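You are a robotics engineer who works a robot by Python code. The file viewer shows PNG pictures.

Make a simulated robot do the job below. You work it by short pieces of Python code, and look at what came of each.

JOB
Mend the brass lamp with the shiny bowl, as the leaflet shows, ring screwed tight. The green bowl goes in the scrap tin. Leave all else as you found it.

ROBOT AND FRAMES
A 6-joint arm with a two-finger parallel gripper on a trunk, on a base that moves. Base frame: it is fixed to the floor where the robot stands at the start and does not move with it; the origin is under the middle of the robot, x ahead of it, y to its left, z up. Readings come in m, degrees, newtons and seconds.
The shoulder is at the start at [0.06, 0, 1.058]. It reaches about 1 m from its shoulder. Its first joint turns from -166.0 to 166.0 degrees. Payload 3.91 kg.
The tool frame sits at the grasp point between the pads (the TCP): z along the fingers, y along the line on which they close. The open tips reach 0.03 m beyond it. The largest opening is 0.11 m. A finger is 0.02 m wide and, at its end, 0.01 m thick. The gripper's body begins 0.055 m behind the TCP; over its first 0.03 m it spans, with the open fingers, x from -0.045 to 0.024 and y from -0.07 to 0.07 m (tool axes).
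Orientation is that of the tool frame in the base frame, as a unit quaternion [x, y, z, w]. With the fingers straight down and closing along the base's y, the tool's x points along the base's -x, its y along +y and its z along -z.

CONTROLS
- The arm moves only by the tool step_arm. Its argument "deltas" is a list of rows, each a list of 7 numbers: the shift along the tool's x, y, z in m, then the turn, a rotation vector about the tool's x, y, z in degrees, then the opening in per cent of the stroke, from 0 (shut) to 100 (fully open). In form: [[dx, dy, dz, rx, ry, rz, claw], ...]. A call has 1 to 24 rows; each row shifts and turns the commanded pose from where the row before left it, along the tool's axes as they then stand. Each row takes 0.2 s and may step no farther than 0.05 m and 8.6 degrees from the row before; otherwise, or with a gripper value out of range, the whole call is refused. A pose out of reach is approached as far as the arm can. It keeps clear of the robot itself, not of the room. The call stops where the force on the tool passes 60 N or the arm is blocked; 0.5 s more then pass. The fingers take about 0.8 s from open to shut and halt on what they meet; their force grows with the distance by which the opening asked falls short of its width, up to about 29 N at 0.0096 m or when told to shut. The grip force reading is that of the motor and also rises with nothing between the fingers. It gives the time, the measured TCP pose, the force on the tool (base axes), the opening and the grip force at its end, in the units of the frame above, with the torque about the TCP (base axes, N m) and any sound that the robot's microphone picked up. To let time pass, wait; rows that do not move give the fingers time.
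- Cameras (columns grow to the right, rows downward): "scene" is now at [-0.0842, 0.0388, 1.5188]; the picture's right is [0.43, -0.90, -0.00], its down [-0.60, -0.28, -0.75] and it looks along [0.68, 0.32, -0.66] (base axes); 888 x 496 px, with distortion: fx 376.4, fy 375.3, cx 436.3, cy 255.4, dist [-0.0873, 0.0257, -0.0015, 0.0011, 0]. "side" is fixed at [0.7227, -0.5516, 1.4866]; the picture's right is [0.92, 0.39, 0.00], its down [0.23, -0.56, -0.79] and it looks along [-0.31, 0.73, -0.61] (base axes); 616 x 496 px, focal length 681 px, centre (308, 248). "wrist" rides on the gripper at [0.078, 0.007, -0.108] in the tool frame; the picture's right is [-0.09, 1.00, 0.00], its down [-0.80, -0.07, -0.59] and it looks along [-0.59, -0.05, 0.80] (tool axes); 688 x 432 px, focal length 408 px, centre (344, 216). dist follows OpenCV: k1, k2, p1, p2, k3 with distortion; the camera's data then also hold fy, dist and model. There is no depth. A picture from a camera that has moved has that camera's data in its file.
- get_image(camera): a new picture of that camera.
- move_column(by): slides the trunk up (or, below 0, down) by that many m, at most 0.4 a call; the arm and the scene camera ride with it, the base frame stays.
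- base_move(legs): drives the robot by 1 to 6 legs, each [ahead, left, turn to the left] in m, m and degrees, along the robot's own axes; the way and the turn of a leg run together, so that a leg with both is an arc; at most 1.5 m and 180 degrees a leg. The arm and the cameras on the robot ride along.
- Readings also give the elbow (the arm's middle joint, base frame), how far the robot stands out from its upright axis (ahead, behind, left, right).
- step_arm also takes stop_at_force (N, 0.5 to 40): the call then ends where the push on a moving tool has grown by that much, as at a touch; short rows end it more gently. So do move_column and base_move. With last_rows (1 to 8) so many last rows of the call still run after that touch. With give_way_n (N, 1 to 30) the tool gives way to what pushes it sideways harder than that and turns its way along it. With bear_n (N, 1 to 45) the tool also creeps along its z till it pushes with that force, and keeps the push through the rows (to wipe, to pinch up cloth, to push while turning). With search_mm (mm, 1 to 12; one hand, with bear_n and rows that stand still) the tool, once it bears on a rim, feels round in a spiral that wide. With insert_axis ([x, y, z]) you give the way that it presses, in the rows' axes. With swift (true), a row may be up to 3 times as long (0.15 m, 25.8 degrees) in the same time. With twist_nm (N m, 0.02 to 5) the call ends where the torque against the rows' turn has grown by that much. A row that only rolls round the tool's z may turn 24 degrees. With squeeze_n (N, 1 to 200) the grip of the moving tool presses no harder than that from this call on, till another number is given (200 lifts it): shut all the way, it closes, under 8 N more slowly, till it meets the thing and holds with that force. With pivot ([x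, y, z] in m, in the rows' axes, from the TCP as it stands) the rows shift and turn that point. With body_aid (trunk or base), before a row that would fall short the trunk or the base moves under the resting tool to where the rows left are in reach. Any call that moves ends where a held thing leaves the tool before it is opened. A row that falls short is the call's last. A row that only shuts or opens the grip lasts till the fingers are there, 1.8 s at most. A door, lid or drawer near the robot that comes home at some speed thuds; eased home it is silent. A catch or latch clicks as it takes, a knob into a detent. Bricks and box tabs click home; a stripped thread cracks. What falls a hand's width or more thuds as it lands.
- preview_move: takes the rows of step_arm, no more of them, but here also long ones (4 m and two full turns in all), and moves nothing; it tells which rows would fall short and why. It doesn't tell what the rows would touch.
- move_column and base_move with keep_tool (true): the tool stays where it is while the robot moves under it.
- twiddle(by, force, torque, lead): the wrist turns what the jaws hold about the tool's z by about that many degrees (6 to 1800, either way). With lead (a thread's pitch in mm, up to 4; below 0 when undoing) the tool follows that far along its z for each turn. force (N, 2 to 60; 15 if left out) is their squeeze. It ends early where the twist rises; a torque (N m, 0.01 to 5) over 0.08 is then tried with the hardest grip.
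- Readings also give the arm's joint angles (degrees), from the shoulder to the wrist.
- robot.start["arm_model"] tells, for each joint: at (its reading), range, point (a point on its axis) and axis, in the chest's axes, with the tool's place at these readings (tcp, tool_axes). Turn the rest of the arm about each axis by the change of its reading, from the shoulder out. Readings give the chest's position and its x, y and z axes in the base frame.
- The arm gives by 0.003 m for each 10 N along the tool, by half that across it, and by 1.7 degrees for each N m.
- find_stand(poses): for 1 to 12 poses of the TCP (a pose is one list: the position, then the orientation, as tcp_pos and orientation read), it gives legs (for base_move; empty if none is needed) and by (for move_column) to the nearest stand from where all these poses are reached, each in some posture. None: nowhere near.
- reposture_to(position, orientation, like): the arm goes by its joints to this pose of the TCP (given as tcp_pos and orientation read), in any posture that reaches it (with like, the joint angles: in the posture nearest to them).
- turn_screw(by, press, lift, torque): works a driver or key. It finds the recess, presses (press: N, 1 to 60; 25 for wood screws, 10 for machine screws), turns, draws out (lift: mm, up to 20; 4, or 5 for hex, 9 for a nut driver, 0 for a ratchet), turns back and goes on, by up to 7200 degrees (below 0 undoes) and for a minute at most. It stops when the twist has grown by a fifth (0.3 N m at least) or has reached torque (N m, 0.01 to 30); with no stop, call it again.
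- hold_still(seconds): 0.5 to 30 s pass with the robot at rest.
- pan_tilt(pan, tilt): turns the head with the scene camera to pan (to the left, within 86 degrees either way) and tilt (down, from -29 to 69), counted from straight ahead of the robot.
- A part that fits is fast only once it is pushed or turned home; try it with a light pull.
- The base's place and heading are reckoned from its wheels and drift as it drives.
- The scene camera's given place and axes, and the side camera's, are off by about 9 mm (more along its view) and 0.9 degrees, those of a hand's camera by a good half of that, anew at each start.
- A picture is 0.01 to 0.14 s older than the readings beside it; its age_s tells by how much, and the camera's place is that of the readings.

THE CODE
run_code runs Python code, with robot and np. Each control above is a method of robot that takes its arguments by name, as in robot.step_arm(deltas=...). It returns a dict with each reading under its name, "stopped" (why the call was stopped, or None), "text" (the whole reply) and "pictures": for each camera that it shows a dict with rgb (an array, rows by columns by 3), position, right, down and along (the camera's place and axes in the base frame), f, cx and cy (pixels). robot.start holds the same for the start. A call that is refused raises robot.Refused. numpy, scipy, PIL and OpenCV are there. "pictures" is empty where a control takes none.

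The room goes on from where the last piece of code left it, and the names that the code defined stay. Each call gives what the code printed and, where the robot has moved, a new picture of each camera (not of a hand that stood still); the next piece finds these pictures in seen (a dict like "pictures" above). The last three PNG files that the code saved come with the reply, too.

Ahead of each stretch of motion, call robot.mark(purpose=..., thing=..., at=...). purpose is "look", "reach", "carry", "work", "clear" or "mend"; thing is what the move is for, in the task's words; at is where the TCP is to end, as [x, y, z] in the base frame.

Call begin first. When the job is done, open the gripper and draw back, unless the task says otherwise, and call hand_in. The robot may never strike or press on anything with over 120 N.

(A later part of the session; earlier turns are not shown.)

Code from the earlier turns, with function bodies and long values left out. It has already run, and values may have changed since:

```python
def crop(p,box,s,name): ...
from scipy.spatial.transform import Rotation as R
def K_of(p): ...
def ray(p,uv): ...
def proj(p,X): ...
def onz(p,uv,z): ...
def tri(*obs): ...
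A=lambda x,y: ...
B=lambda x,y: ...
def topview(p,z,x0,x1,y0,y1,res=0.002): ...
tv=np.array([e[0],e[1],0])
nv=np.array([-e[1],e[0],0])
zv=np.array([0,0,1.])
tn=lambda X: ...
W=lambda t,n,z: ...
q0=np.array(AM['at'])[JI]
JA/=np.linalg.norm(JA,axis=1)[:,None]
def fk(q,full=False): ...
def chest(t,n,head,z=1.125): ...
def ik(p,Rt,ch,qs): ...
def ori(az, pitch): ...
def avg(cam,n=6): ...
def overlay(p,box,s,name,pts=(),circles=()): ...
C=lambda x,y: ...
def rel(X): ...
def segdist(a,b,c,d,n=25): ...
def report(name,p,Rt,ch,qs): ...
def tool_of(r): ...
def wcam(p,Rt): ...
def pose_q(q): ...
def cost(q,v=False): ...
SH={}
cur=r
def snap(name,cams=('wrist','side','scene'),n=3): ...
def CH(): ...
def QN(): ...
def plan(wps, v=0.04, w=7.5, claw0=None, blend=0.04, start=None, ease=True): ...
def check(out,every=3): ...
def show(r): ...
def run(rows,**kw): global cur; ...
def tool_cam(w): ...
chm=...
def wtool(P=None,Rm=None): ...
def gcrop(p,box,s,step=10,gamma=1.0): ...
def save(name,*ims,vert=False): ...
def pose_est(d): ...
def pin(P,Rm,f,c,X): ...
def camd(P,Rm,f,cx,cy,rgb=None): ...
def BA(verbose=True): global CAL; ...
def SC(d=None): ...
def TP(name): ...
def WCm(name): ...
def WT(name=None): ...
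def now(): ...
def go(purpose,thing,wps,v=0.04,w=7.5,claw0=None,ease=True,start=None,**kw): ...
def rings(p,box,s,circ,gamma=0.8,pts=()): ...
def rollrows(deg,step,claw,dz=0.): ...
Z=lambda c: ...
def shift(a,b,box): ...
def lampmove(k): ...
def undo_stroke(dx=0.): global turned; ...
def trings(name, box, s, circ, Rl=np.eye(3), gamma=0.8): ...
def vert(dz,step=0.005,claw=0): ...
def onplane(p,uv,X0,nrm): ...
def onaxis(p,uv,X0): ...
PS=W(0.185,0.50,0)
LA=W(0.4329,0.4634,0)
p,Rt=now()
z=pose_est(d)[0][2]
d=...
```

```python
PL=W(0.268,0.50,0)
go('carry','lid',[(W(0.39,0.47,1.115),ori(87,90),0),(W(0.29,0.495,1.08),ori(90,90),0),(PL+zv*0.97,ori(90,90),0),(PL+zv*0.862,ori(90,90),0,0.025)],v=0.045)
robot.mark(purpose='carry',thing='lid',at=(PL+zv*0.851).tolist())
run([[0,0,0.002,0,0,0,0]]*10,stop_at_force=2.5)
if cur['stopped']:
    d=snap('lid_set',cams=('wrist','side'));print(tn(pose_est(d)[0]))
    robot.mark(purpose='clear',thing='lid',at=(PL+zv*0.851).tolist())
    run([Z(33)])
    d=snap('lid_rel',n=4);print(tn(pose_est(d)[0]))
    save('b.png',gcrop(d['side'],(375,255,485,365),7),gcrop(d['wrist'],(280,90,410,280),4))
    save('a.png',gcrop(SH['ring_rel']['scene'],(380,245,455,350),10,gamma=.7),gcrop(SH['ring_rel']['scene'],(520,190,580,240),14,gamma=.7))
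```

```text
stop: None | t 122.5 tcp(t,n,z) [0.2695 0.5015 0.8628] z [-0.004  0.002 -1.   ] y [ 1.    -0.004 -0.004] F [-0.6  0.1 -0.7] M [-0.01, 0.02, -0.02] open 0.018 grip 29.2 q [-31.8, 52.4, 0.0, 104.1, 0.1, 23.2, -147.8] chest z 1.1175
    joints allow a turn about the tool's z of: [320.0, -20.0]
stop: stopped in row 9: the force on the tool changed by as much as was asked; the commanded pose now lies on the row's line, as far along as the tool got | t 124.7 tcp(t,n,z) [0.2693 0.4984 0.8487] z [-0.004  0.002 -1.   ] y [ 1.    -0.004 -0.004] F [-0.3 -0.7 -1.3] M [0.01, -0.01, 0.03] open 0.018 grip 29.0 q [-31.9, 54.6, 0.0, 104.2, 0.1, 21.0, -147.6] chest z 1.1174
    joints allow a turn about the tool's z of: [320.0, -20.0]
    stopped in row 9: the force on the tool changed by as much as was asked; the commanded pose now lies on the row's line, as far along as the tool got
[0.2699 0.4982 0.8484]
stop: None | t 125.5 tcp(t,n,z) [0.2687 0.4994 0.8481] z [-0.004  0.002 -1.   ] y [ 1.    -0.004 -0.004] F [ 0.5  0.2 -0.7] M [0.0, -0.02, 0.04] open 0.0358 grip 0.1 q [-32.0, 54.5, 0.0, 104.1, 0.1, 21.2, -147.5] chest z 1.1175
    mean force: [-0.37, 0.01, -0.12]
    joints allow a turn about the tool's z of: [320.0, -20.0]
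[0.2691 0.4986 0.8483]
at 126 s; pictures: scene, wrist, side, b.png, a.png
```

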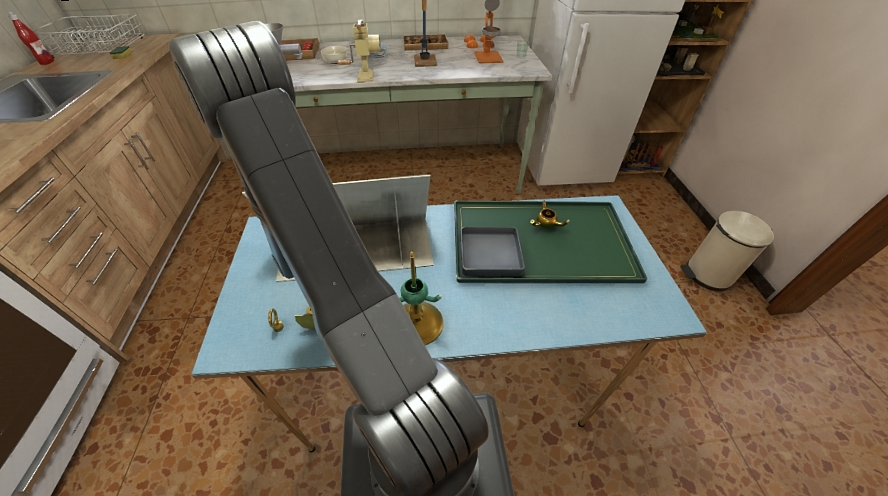

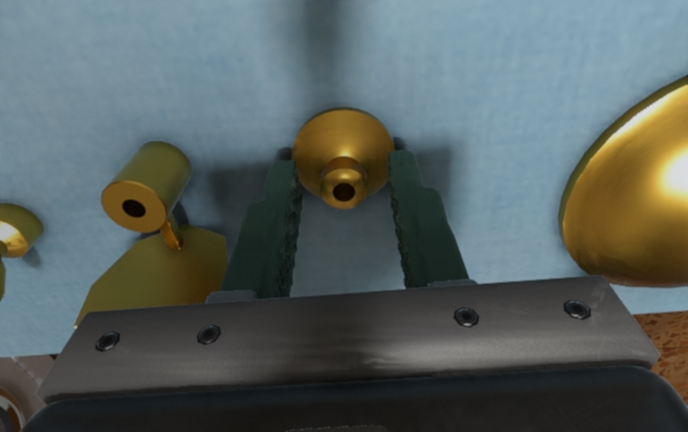

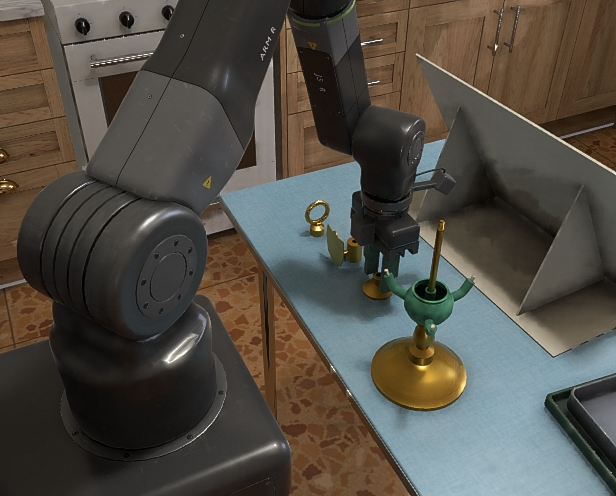

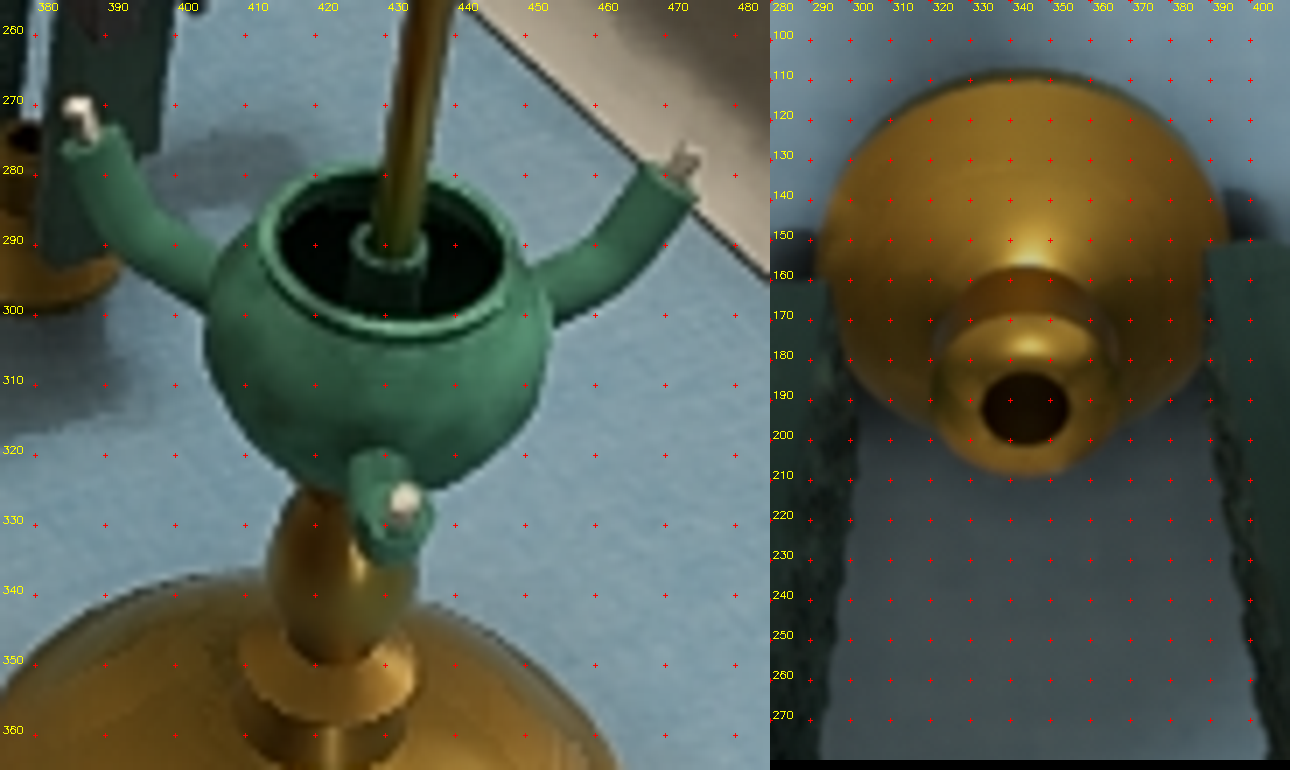

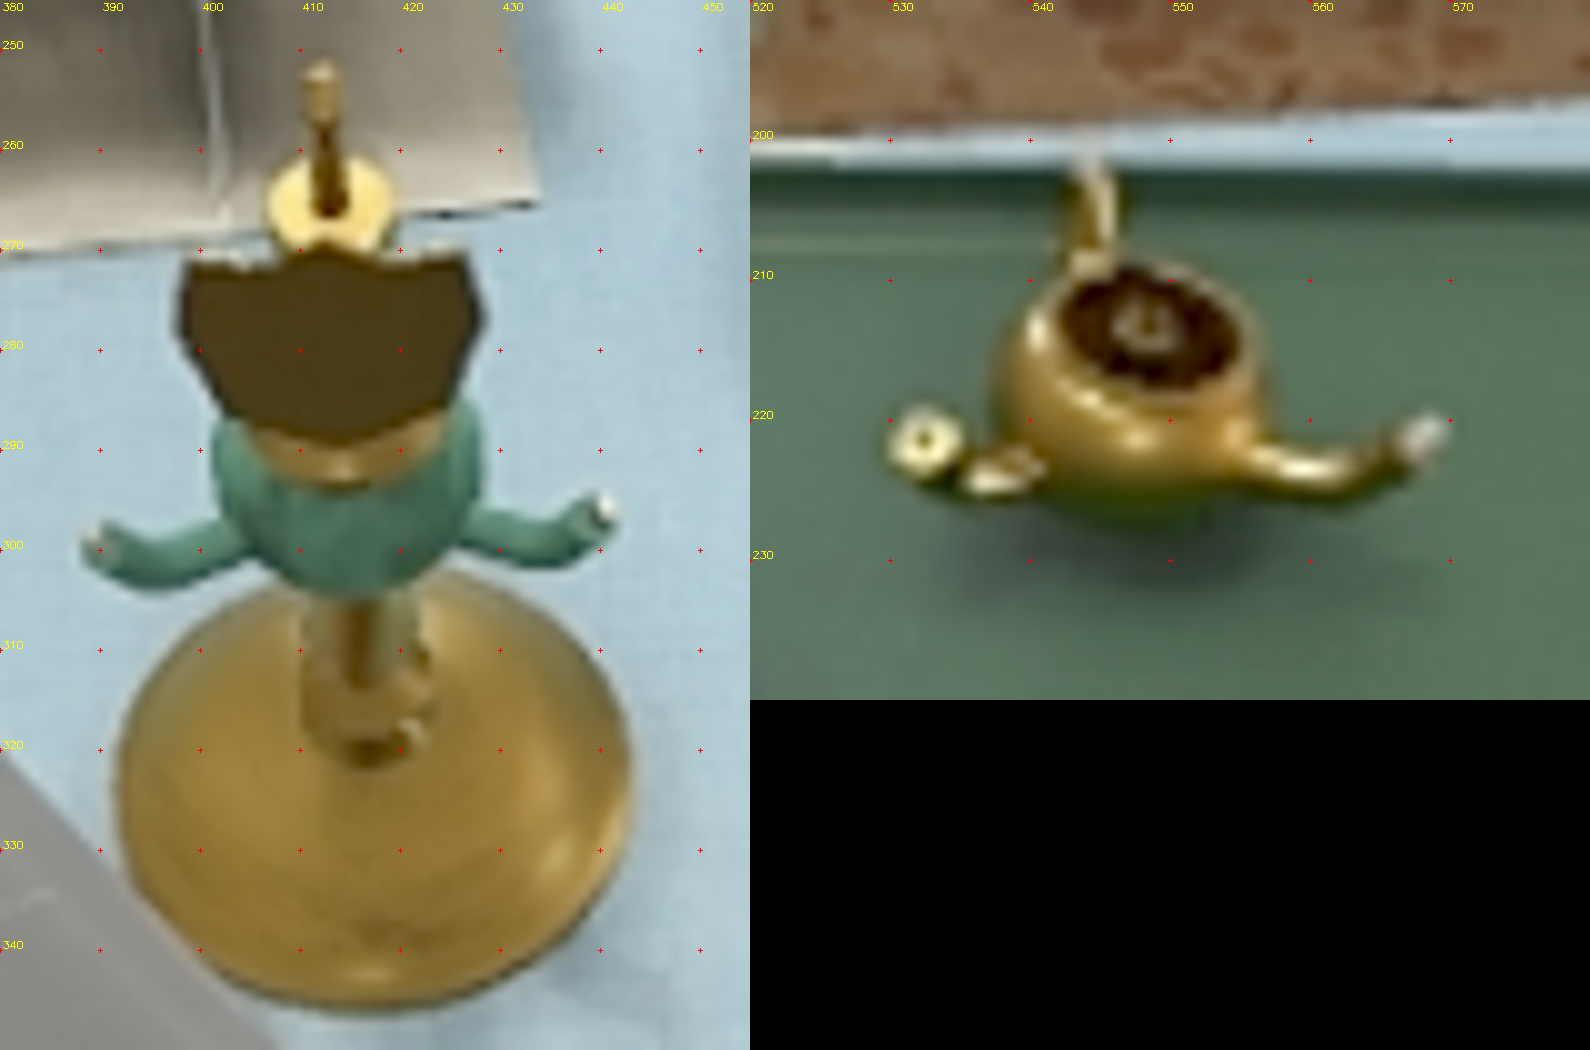

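```python
for uv in[(451,297),(461,293),(470.3,281)]: print('spout',tn(onplane(SC(),uv,W(0.4338,0.5,1),tv))-tn(LA))
print('mouth',tn(onaxis(SC(),(430.6,290.3),LA)),tn(tri((SC(),(430.6,290.3)),(WCm('lid_up'),(343.8,71)))[0]))
print('belly',tn(onaxis(SC(),(429,304),LA)))
wk=np.array([tn(CAL['X'][k]) for k in('w90','w210','w330')]);c_=wk.mean(0);print(np.degrees(np.arctan2(*(wk-c_)[:,1::-1].T)))
Ws=WCm('stand')
for uv in[(357,137),(356,246),(473,246)]: print('tin rim',tn(onz(Ws,uv,0.835)))
Wq=WCm('ring_o2')
print(tn(tri((Ws,(357,137)),(Wq,(104,194)))[0]),tn(tri((Ws,(356.5,246)),(Wq,(150,291)))[0]))
print('tin near-left',tn(onz(SC(),(571,390),0.835)))
D=lambda x,y:(225+x/9,225+y/9)
X,e_=tri((Ws,D(166,340)),(Wq,(34.5,313.5)));print('shiny wick',tn(X),e_)
for z in(0.85,):
    print([tn(onz(Ws,D(*a),z)) for a in[(166,340),(878,338),(538,482)]])
def bowlpose(c,az,pi=56):
    Rt=ori(az,pi);return c-Rt@np.array([0.002,0,0.023]),Rt
BZ=0.9255
pg,Rg=bowlpose(LA+zv*BZ,29)
p,Rt=now()
wps=[(p+zv*0.07,Rt,33,0.03),(W(0.29,0.44,0.97),ori(60,73),65),(pg-0.075*(np.cos(np.radians(29))*tv+np.sin(np.radians(29))*nv)+zv*0.025,Rg,72),(pg-Rg[:,2]*0.012,Rg,72,0.02)]
rows,out=plan(wps,start=(p,Rt));print(len(rows));check(out,1)
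```

```text
spout [0.0009 0.0308 0.9227]
spout [0.0009 0.0451 0.9238]
spout [0.0009 0.056  0.9393]
mouth [0.4326 0.4631 0.9443] [0.4319 0.4643 0.9429]
belly [0.433  0.4635 0.9223]
[  88.5105 -151.258   -30.6286]
tin rim [0.7155 0.5748 0.835 ]
tin rim [0.7279 0.734  0.835 ]
tin rim [0.5707 0.7493 0.835 ]
[0.7156 0.5739 0.835 ] [0.7272 0.7179 0.8472]
tin near-left [0.5584 0.5971 0.835 ]
shiny wick [0.8706 0.7121 0.8682] [0.0055, 0.0055]
[array([0.8791, 0.7359, 0.85  ]), array([0.7741, 0.7458, 0.85  ]), array([0.8295, 0.7705, 0.85  ])]
17
0 [0.269 0.499 0.857] [ -32.   53.  104.    0.   22. -148.] 0.000
1 [0.269 0.499 0.883] [ -32.   50.  105.    0.   26. -148.] 0.000
2 [0.27  0.497 0.91 ] [ -32.   46.  105.   -0.   29. -146.] 0.000
3 [0.273 0.488 0.927] [ -33.   42.  109.   -5.   27. -137.] 0.000
4 [0.277 0.476 0.938] [ -35.   40.  114.  -14.   23. -120.] 0.000
5 [0.282 0.463 0.95 ] [ -37.   37.  119.  -27.   20. -100.] 0.000
6 [0.286 0.451 0.961] [-38.  35. 124. -41.  20. -78.] 0.000
7 [0.293 0.44  0.968] [-39.  33. 127. -52.  21. -60.] 0.000
8 [0.306 0.435 0.97 ] [-40.  34. 129. -59.  24. -47.] 0.000
9 [0.319 0.431 0.969] [-40.  34. 130. -62.  28. -37.] 0.000
10 [0.333 0.427 0.969] [-40.  35. 131. -64.  32. -29.] 0.000
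11 [0.346 0.423 0.969] [-41.  36. 131. -63.  36. -22.] 0.000
12 [0.361 0.424 0.967] [-39.  38. 132. -65.  37. -18.] 0.000
13 [0.378 0.433 0.963] [-35.  38. 132. -71.  36. -16.] 0.000
14 [0.394 0.442 0.958] [-30.  39. 132. -77.  35. -15.] 0.000
15 [0.409 0.45  0.955] [-25.  40. 132. -82.  34. -14.] 0.000
16 [0.414 0.453 0.953] [-24.  40. 132. -84.  34. -13.] 0.000
at 126 s; pictures: none, as the robot has not moved
```

```python
print(tn(tri((SC(),(429.1,304)),(WCm('lid_up'),(343.5,66)))[0]))
LA=W(0.4325,0.4636,0);BZ=0.923
BT=np.array([0.0035,0,0.0235])
def bowlpose(c,az,pi=56):
    Rt=ori(az,pi);return c-Rt@BT,Rt
hd=lambda az:np.cos(np.radians(az))*tv+np.sin(np.radians(az))*nv
pg,Rg=bowlpose(LA+zv*BZ,29)
p,Rt=now()
go('reach','green bowl',[(p+zv*0.075,Rt,33,0.03),(W(0.29,0.44,0.975),ori(60,73),65),(pg-0.075*hd(29)+zv*0.03,Rg,70),(pg-Rg[:,2]*0.012,Rg,70,0.02)],claw0=33)
d=snap('gb_pre');print(tn(pose_est(d)[0]),tn(pg-Rg[:,2]*0.012))
def bowl_overlay(name,c,box=(250,80,440,290),s=5):
    p,Rt=TP(name);Rl=Rt.T;up=Rl@zv
    return trings(name,box,s,[(c,0.029),(c+up*0.021,0.021),(c+up*0.021,0.006)],Rl)
save('a.png',bowl_overlay('gb_pre',BT+[0,0,0.012]),gcrop(d['side'],(365,200,490,350),6))
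```

```text
[0.4325 0.4628 0.9228]
stop: None | t 129.3 tcp(t,n,z) [0.4121 0.4535 0.9501] z [ 0.493  0.267 -0.828] y [ 0.484 -0.875  0.006] F [ 0.3  1.  -0.5] M [-0.02, 0.0, -0.02] open 0.0767 grip 0.0 q [-24.7, 40.7, 0.0, 131.7, -82.3, 34.3, -14.0] chest z 1.1173
    joints allow a turn about the tool's z of: [180.0, -160.0]
[0.4119 0.4543 0.9505] [0.4126 0.4526 0.9505]
at 129 s; pictures: scene, wrist, side, a.png
```

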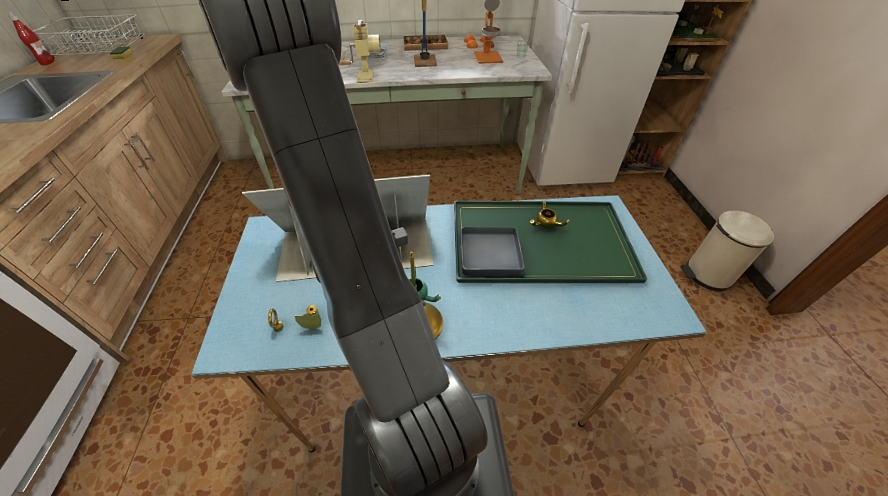

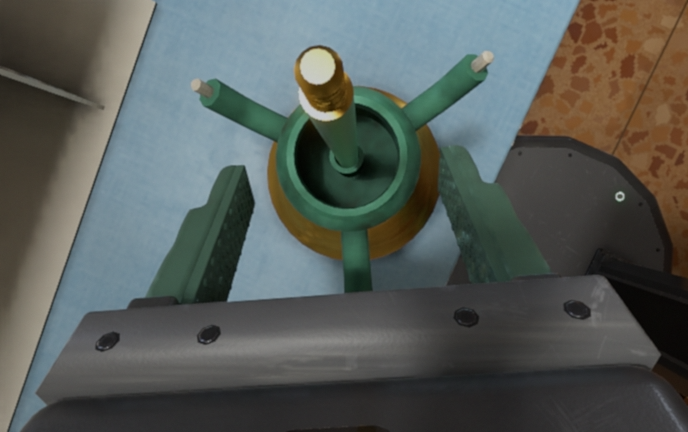

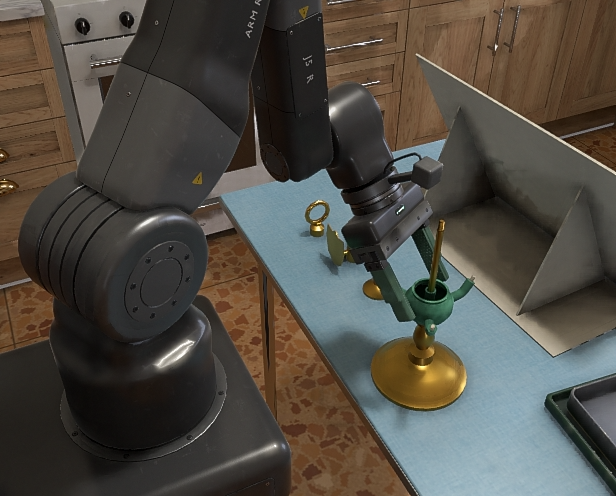

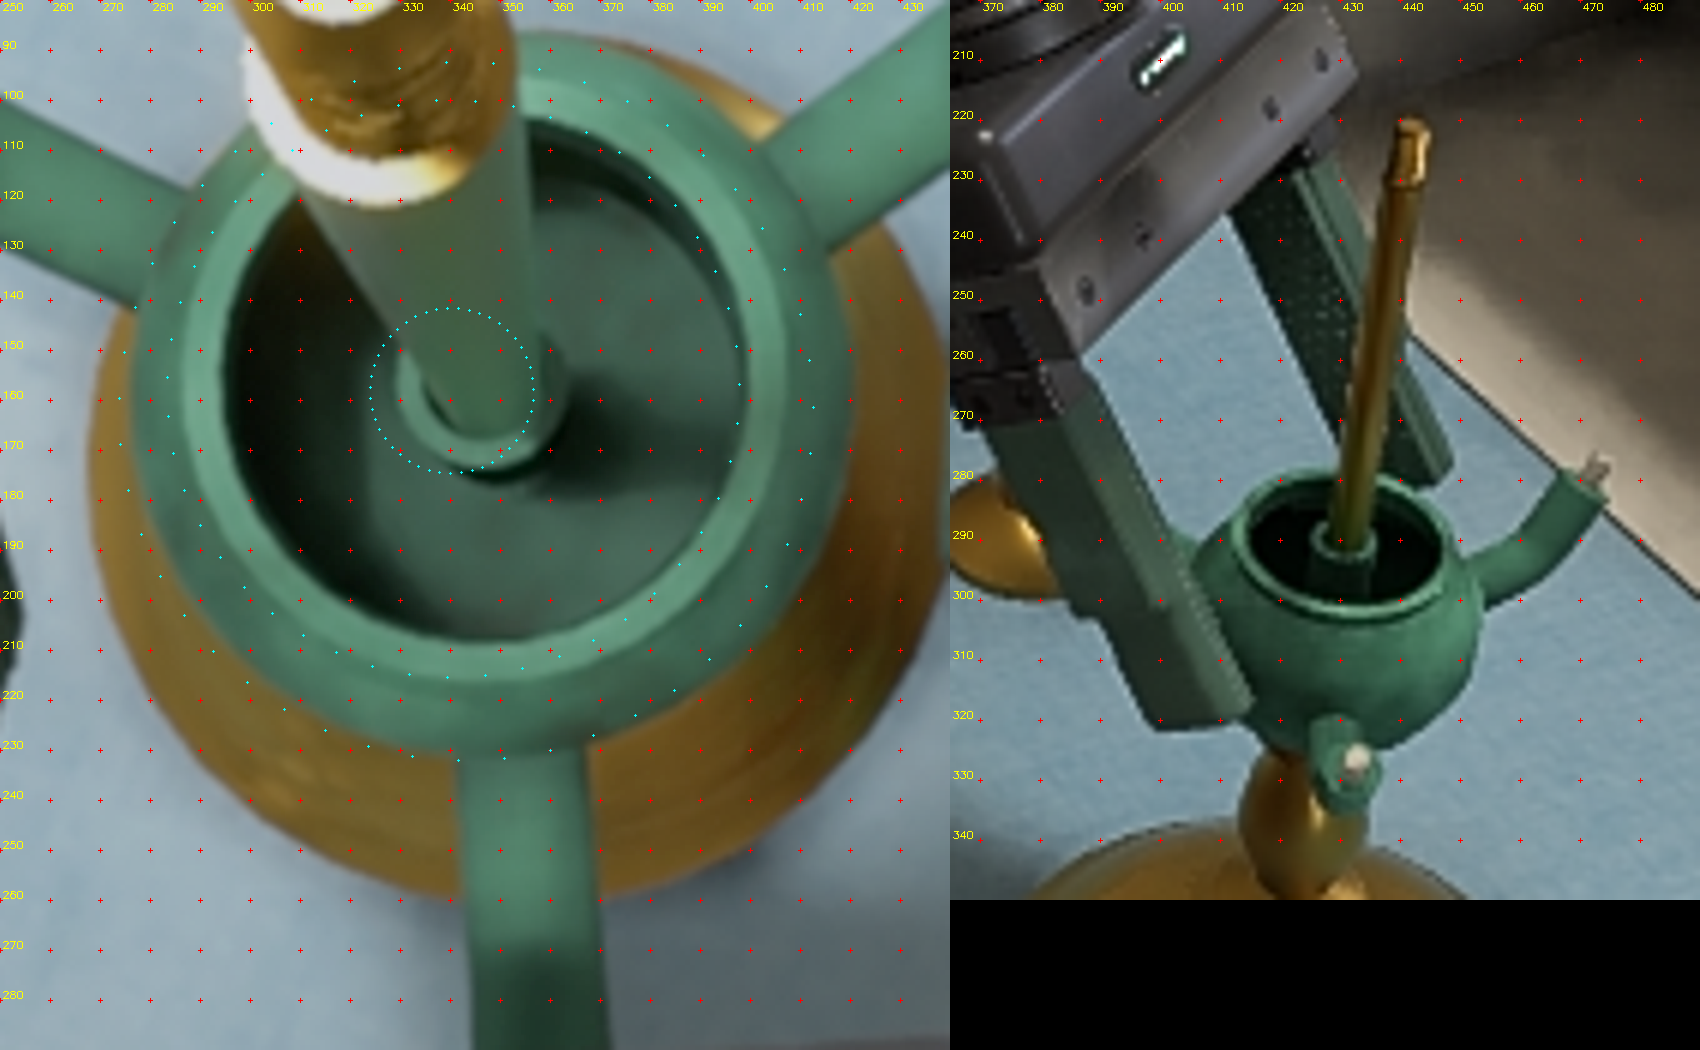

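```python
robot.mark(purpose='reach',thing='green bowl',at=pg.tolist())
run([[0,0.0011,0.006,0,0,0,66],[0,0.0011,0.006,0,0,0,62],Z(62),Z(0)])
d=snap('gb_g');print(tn(pose_est(d)[0]),tn(pg))
save('a.png',bowl_overlay('gb_g',BT),gcrop(d['side'],(365,200,490,350),6))
```

```text
stop: None | t 130.9 tcp(t,n,z) [0.4188 0.4552 0.9413] z [ 0.495  0.27  -0.826] y [ 0.486 -0.874  0.006] F [ 0.1 -0.4  2.3] M [-0.02, 0.03, 0.04] open 0.0561 grip 29.3 q [-22.3, 42.5, 0.0, 132.1, -88.2, 34.1, -10.0] chest z 1.1173
    mean force: [-0.14, -0.2, 1.0]
    joints allow a turn about the tool's z of: [180.0, -160.0]
[0.419  0.4556 0.9416] [0.4185 0.4558 0.9405]
at 131 s; pictures: scene, wrist, side, a.png
```

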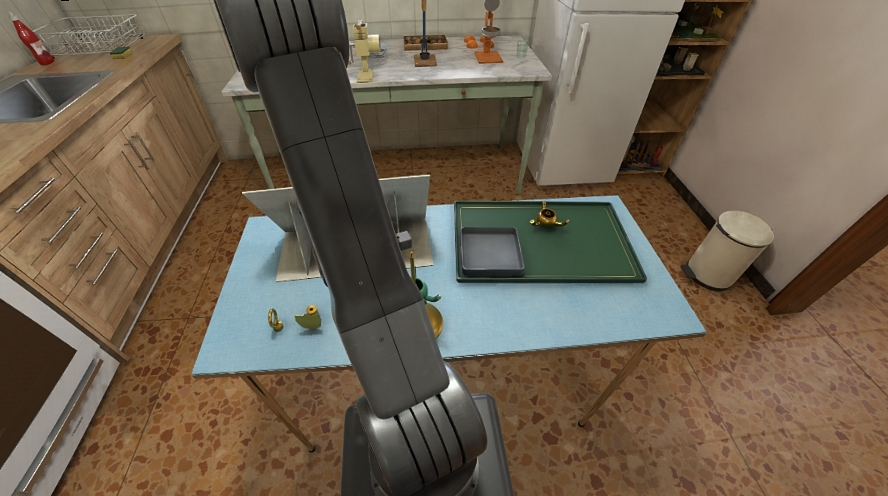

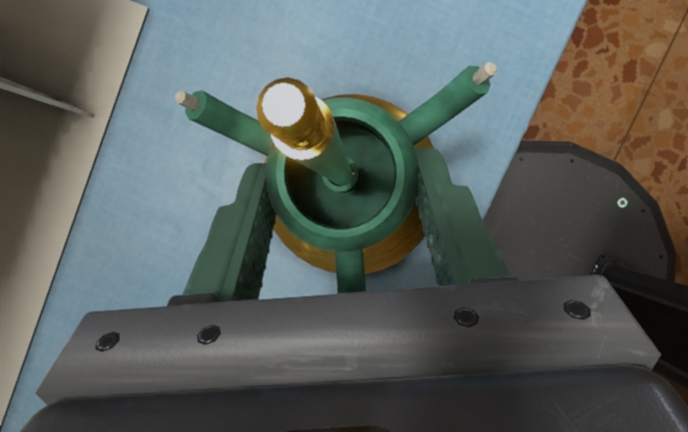

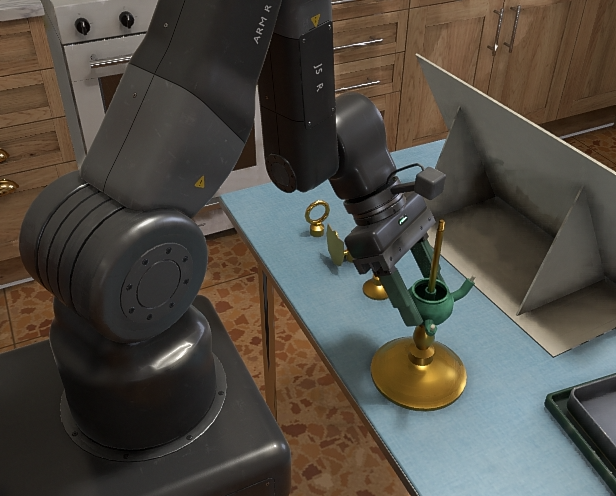

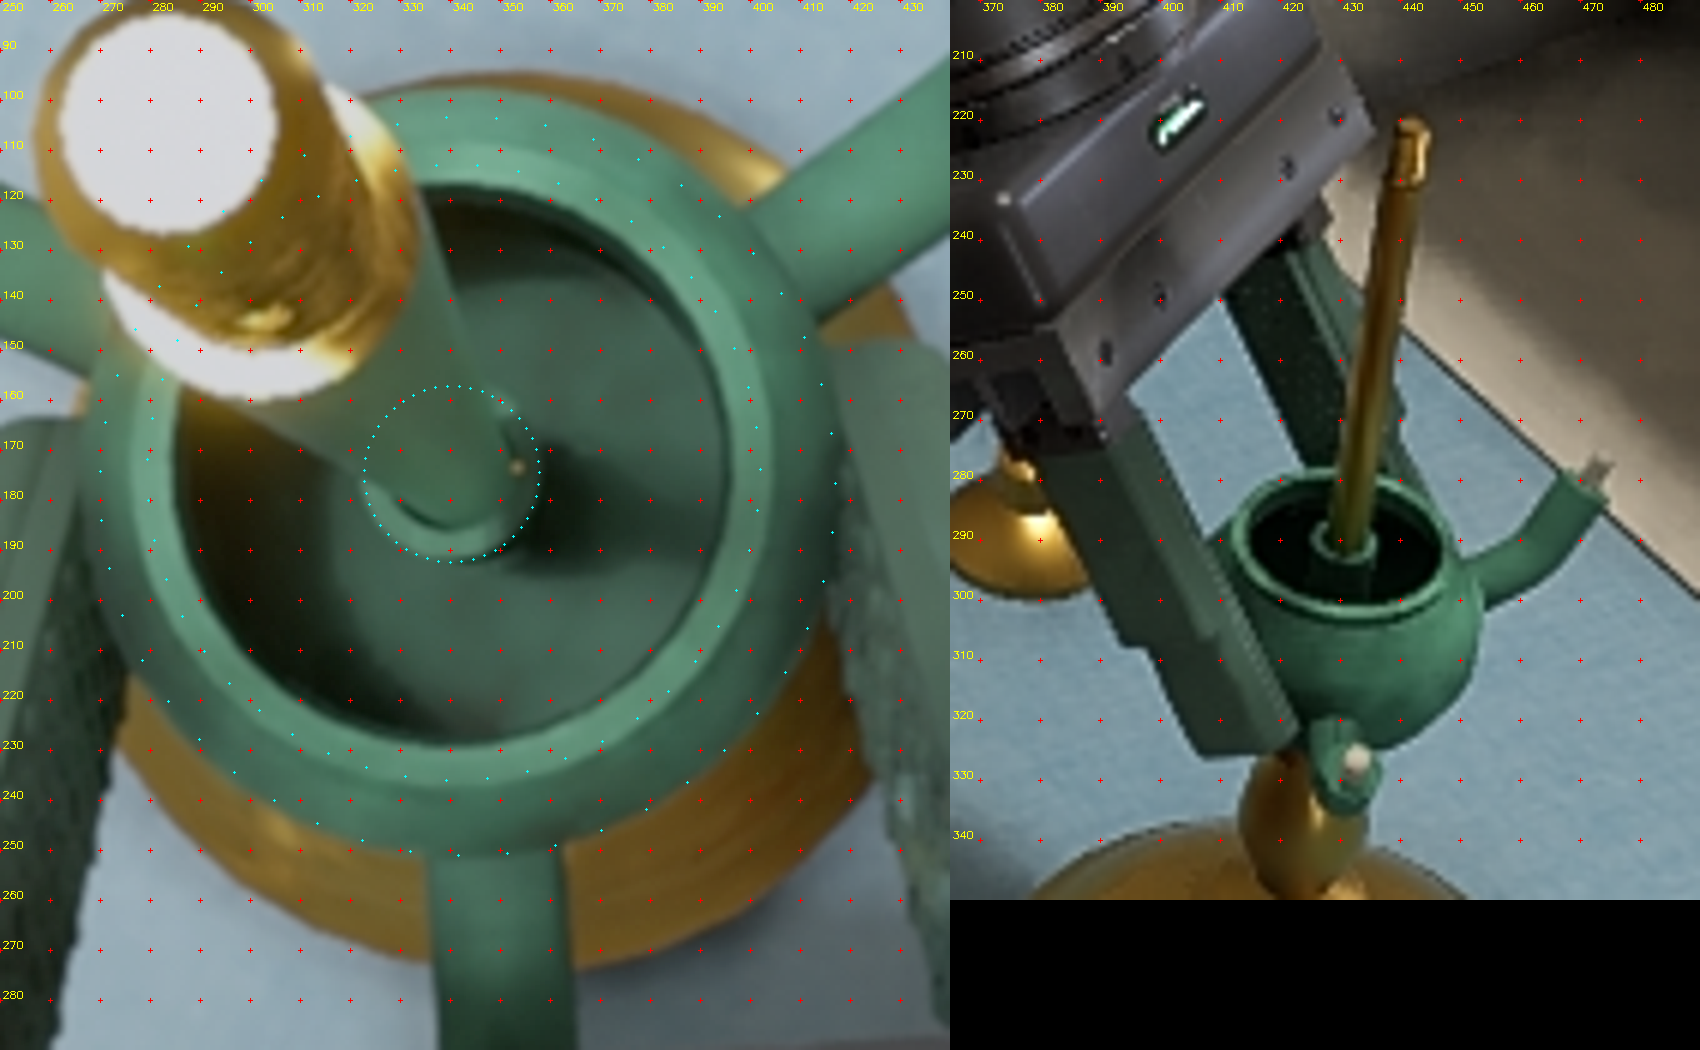

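```python
robot.mark(purpose='carry',thing='green bowl',at=(pg+zv*0.16).tolist())
run(vert(0.16,step=0.007),stop_at_force=7)
d=snap('gb_up');print(tn(pose_est(d)[0]),lampmove('gb_up'))
save('a.png',bowl_overlay('gb_up',BT),gcrop(d['side'],(365,100,510,400),4))
```

```text
stop: None | t 137.8 tcp(t,n,z) [0.4182 0.4545 1.1002] z [ 0.493  0.27  -0.827] y [ 0.485 -0.875  0.004] F [-0.6  0.5 -1.5] M [0.01, 0.03, -0.01] open 0.0562 grip 29.5 q [-30.6, 15.4, 0.0, 123.9, -45.4, 52.1, -55.9] chest z 1.1173
    joints allow a turn about the tool's z of: [220.0, -110.0]
[0.4188 0.4549 1.1   ] [-0.1  -0.05]
at 138 s; pictures: scene, wrist, side, a.png
```

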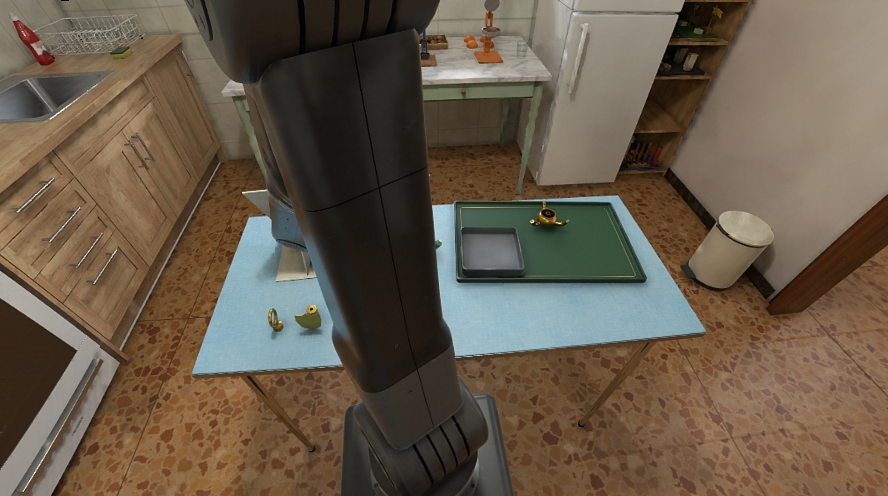

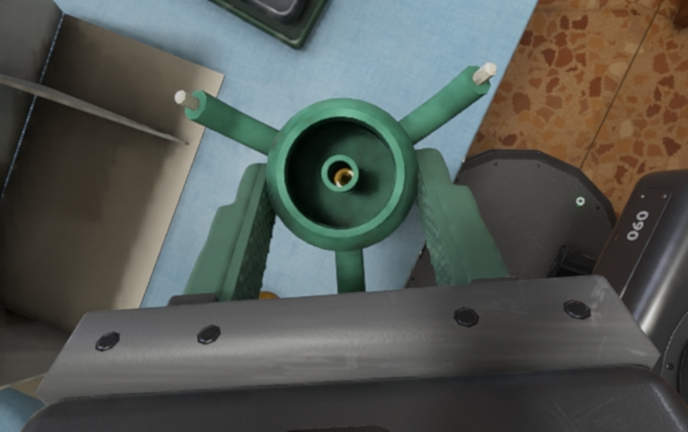

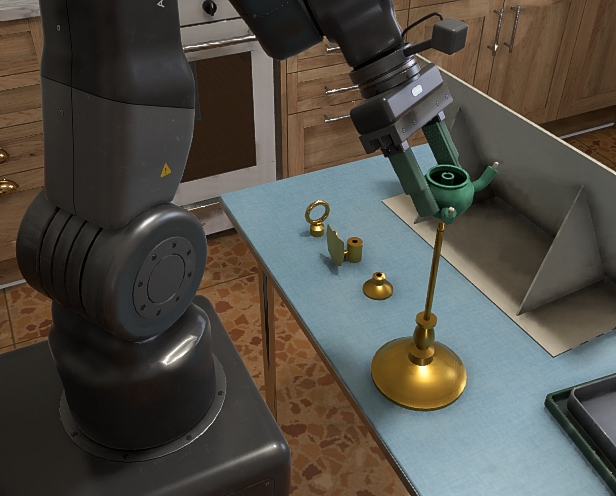

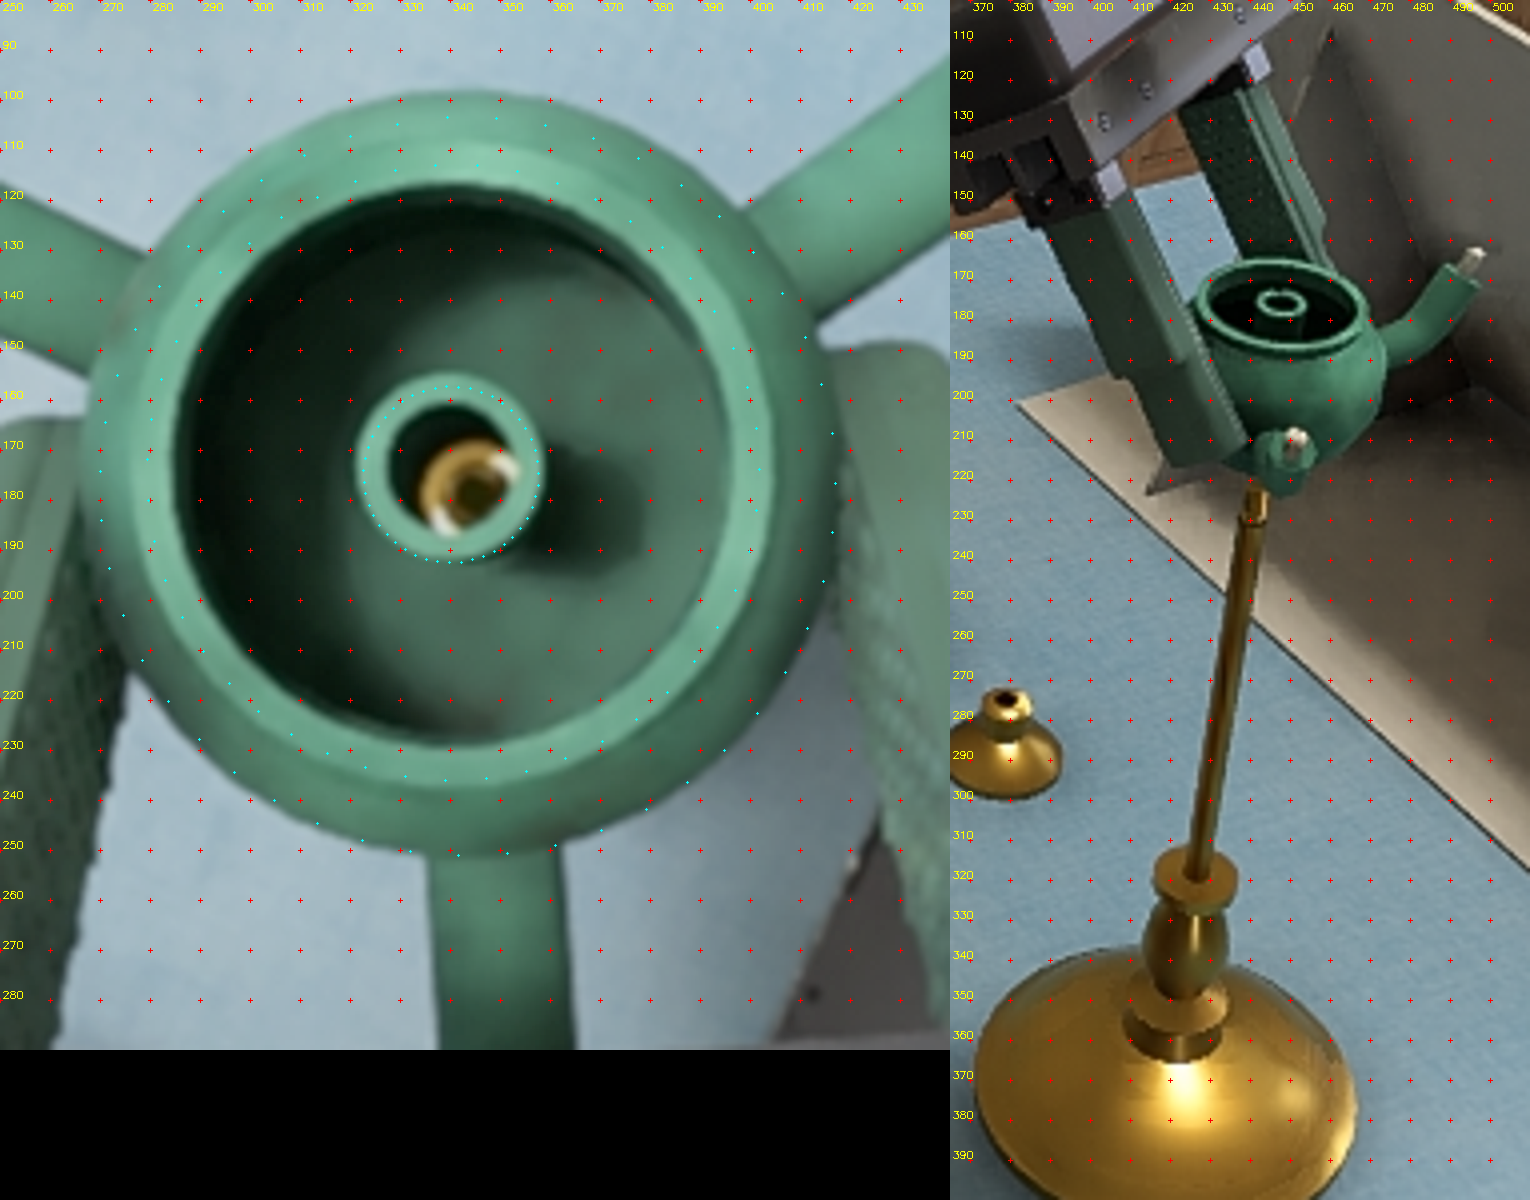

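```python
print('collar',tn(onaxis(SC(),(426.3,319.7),LA)))
TIN=W(0.645,0.654,0)
def bw(c,az,claw,v=None):
    p,Rt=bowlpose(c,az);return (p,Rt,claw) if v is None else (p,Rt,claw,v)
wps=[bw(W(0.47,0.495,1.092),31,0),bw(W(0.62,0.62,1.075),39,0),bw(TIN+zv*0.96,40,0),bw(TIN+zv*0.845,40,0,0.025)]
rows,out=plan(wps,start=now());print(len(rows));check(out,2)
print(robot.preview_move(deltas=rows)['text'])
```

```text
collar [0.4324 0.4635 0.8956]
16
0 [0.428 0.462 1.102] [-28.  15. 124. -46.  51. -58.] 0.000
2 [0.482 0.508 1.107] [-15.  18. 120. -51.  43. -69.] 0.000
4 [0.542 0.556 1.1  ] [ -3.  23. 114. -54.  36. -79.] 0.000
6 [0.599 0.603 1.089] [  6.  29. 107. -54.  30. -90.] 0.000
8 [0.622 0.629 1.028] [ 11.  39. 106. -70.  22. -77.] 0.000
10 [0.633 0.644 0.963] [ 15.  48. 105. -93.  19. -56.] 0.000
12 [0.633 0.644 0.915] [  18.   54.  104. -111.   19.  -40.] 0.000
14 [0.633 0.644 0.87 ] [  19.   59.  102. -123.   20.  -28.] 0.000
15 [0.633 0.644 0.863] [  19.   60.  102. -125.   21.  -27.] 0.000
every row is in reach
at 138 s; pictures: scene, wrist, side
```

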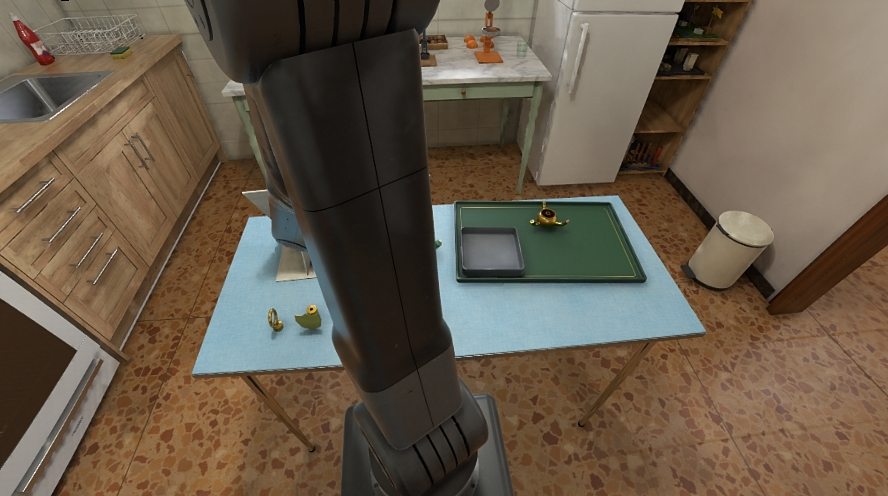

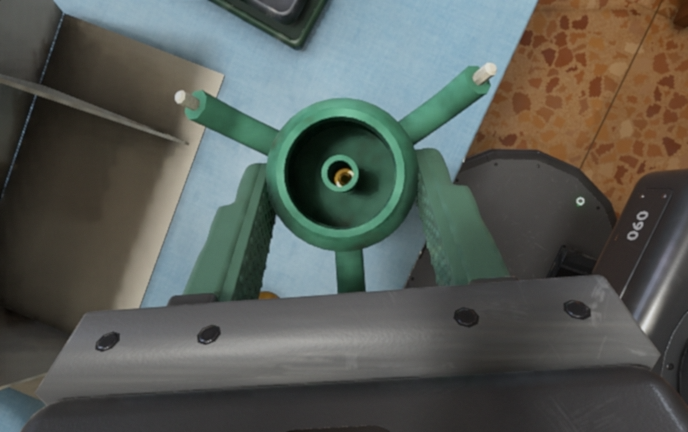

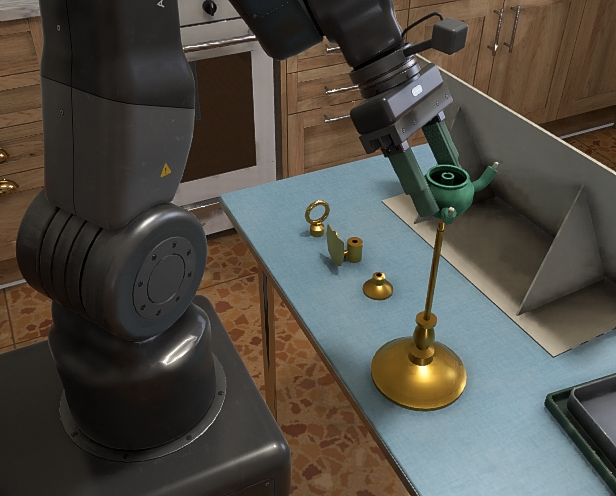

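```python
go('carry','green bowl',wps[:2]+[bw(TIN+zv*0.97,40,0),bw(TIN+zv*0.90,40,0,0.03)])
d=snap('gb_tin');print(tn(pose_est(d)[0]))
save('a.png',gcrop(d['wrist'],(130,0,570,300),3,step=20))
```

```text
stop: None | t 140.9 tcp(t,n,z) [0.6343 0.6477 0.9142] z [ 0.428  0.357 -0.831] y [ 0.643 -0.766  0.002] F [ 0.8 -0.2 -2.5] M [0.0, 0.07, -0.01] open 0.0562 grip 28.9 q [17.0, 53.5, 0.0, 103.6, -108.7, 19.0, -41.6] chest z 1.1171
    joints allow a turn about the tool's z of: [210.0, -130.0]
[0.6333 0.6469 0.9149]
at 141 s; pictures: scene, wrist, side, a.png
```

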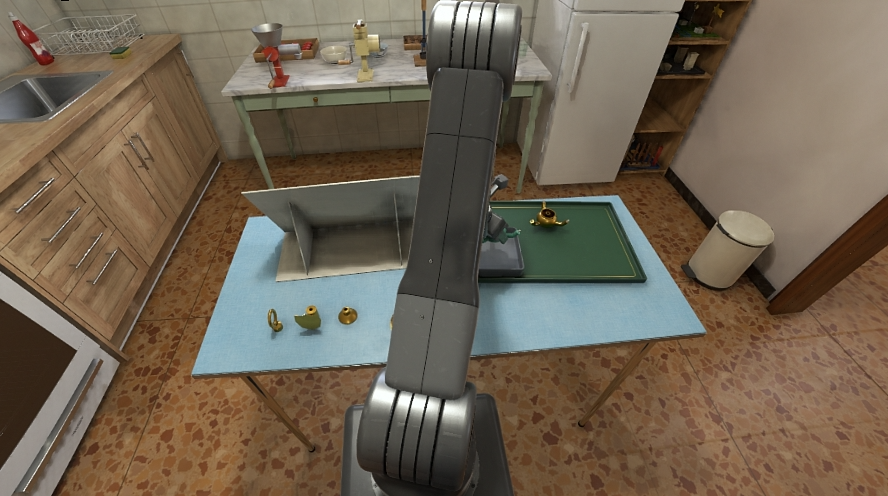

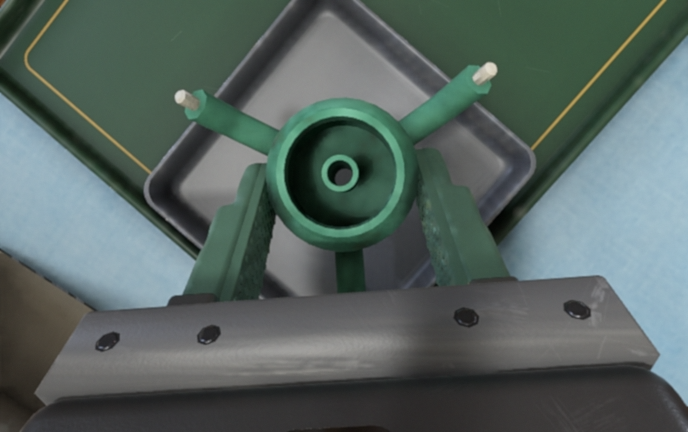

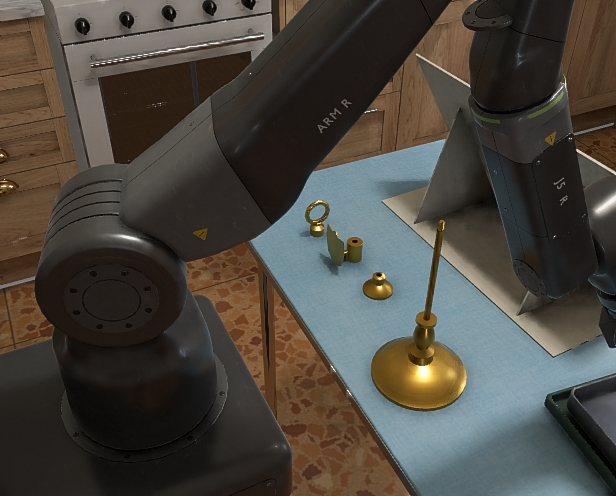

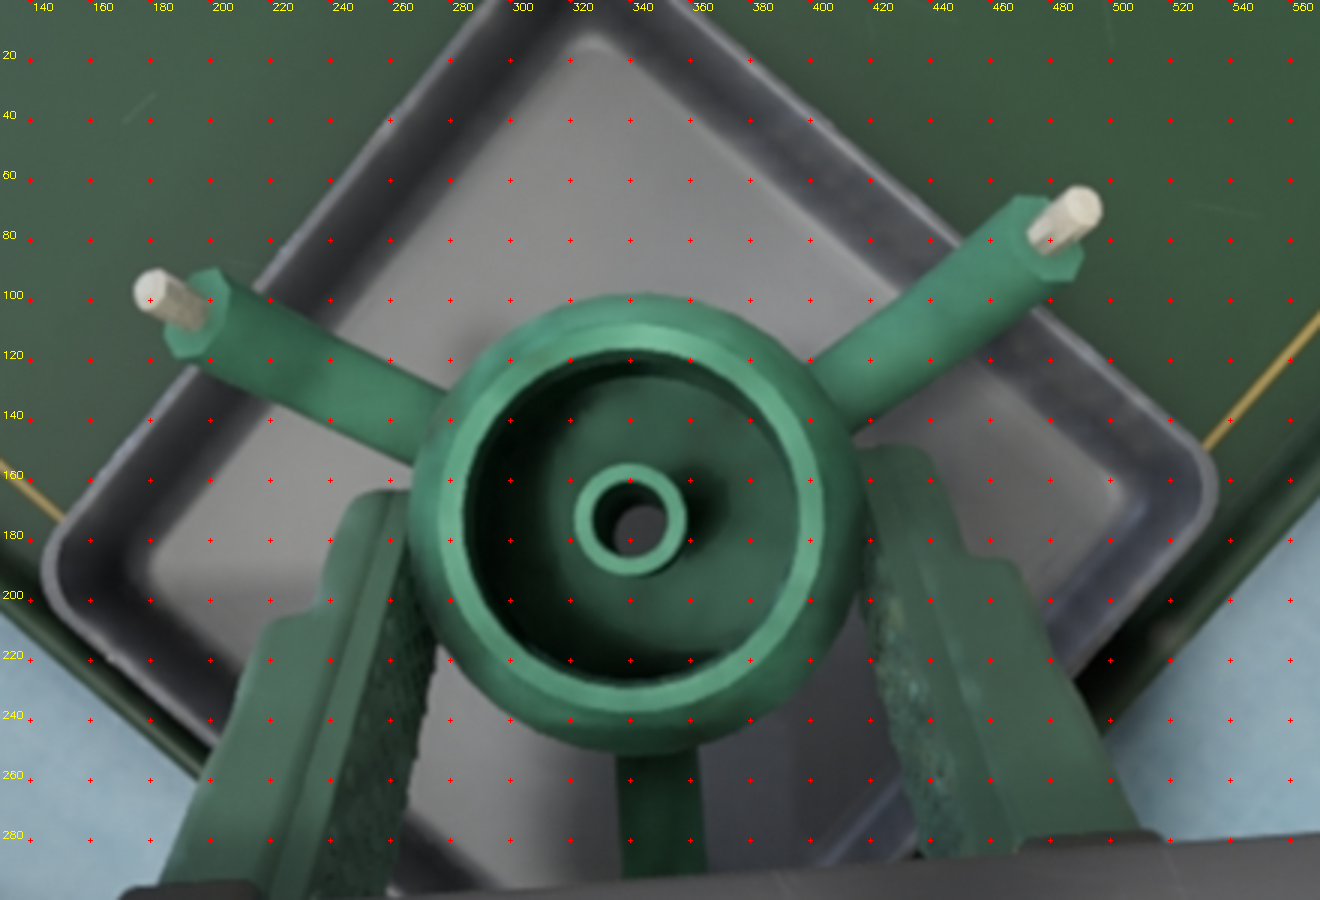

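```python
def fk_axes(q):
    Rm=np.eye(3);ax=[]
    for i in range(6):
        ax.append(Rm@JA[i]);Rm=Rm@R.from_rotvec(JA[i]*np.radians(q[i]-q0[i])).as_matrix()
    return np.array(ax)
def arm(q):
    _,_,pts=fk(q,True);return pts@chm[1].T+chm[0],fk_axes(q)@chm[1].T
pts,ax=arm(QN())
for s in(-.12,-.08,-.04,0,.04,.08,.12): X=pts[4]+s*ax[4];print(s,tn(X),proj(SC(),X).round(0))
q=QN()
for c,az in[(TIN+zv*0.835,40),(TIN+zv*0.92,38),(W(0.75,0.72,0.92),30),(W(0.83,0.77,0.83),25)]:
    p,Rt=bowlpose(c,az);q,e_=ik(p,Rt,chm,q);pts,ax=arm(q)
    print(q.round(0),e_.round(3),[(tn(pts[4]+s*ax[4]).round(3).tolist(),np.linalg.norm((pts[4]+s*ax[4]-LA)[:2]).round(3)) for s in(-.11,.11)])
```

```text
-0.12 [0.5377 0.685  1.1307] [696. 155.]
-0.08 [0.54   0.6479 1.116 ] [666. 177.]
-0.04 [0.5423 0.6108 1.1012] [635. 199.]
0 [0.5447 0.5736 1.0865] [604. 221.]
0.04 [0.547  0.5365 1.0718] [573. 244.]
0.08 [0.5493 0.4994 1.0571] [541. 267.]
0.12 [0.5517 0.4623 1.0423] [508. 290.]
[  19.   62.  101. -127.   21.  -25.] 0.0 [([0.51, 0.671, 1.048], np.float64(0.221)), ([0.58, 0.469, 0.997], np.float64(0.148))]
[  15.   51.  104. -100.   20.  -48.] 0.0 [([0.55, 0.673, 1.153], np.float64(0.24)), ([0.534, 0.474, 1.062], np.float64(0.102))]
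[ 18.  59.  83. -63.  25. -83.] 0.0 [([0.708, 0.712, 1.168], np.float64(0.371)), ([0.565, 0.597, 1.046], np.float64(0.189))]
[ 22.  75.  60. -53.  28. -92.] 0.0 [([0.796, 0.749, 1.079], np.float64(0.462)), ([0.627, 0.68, 0.956], np.float64(0.291))]
at 141 s; pictures: none, as the robot has not moved
```

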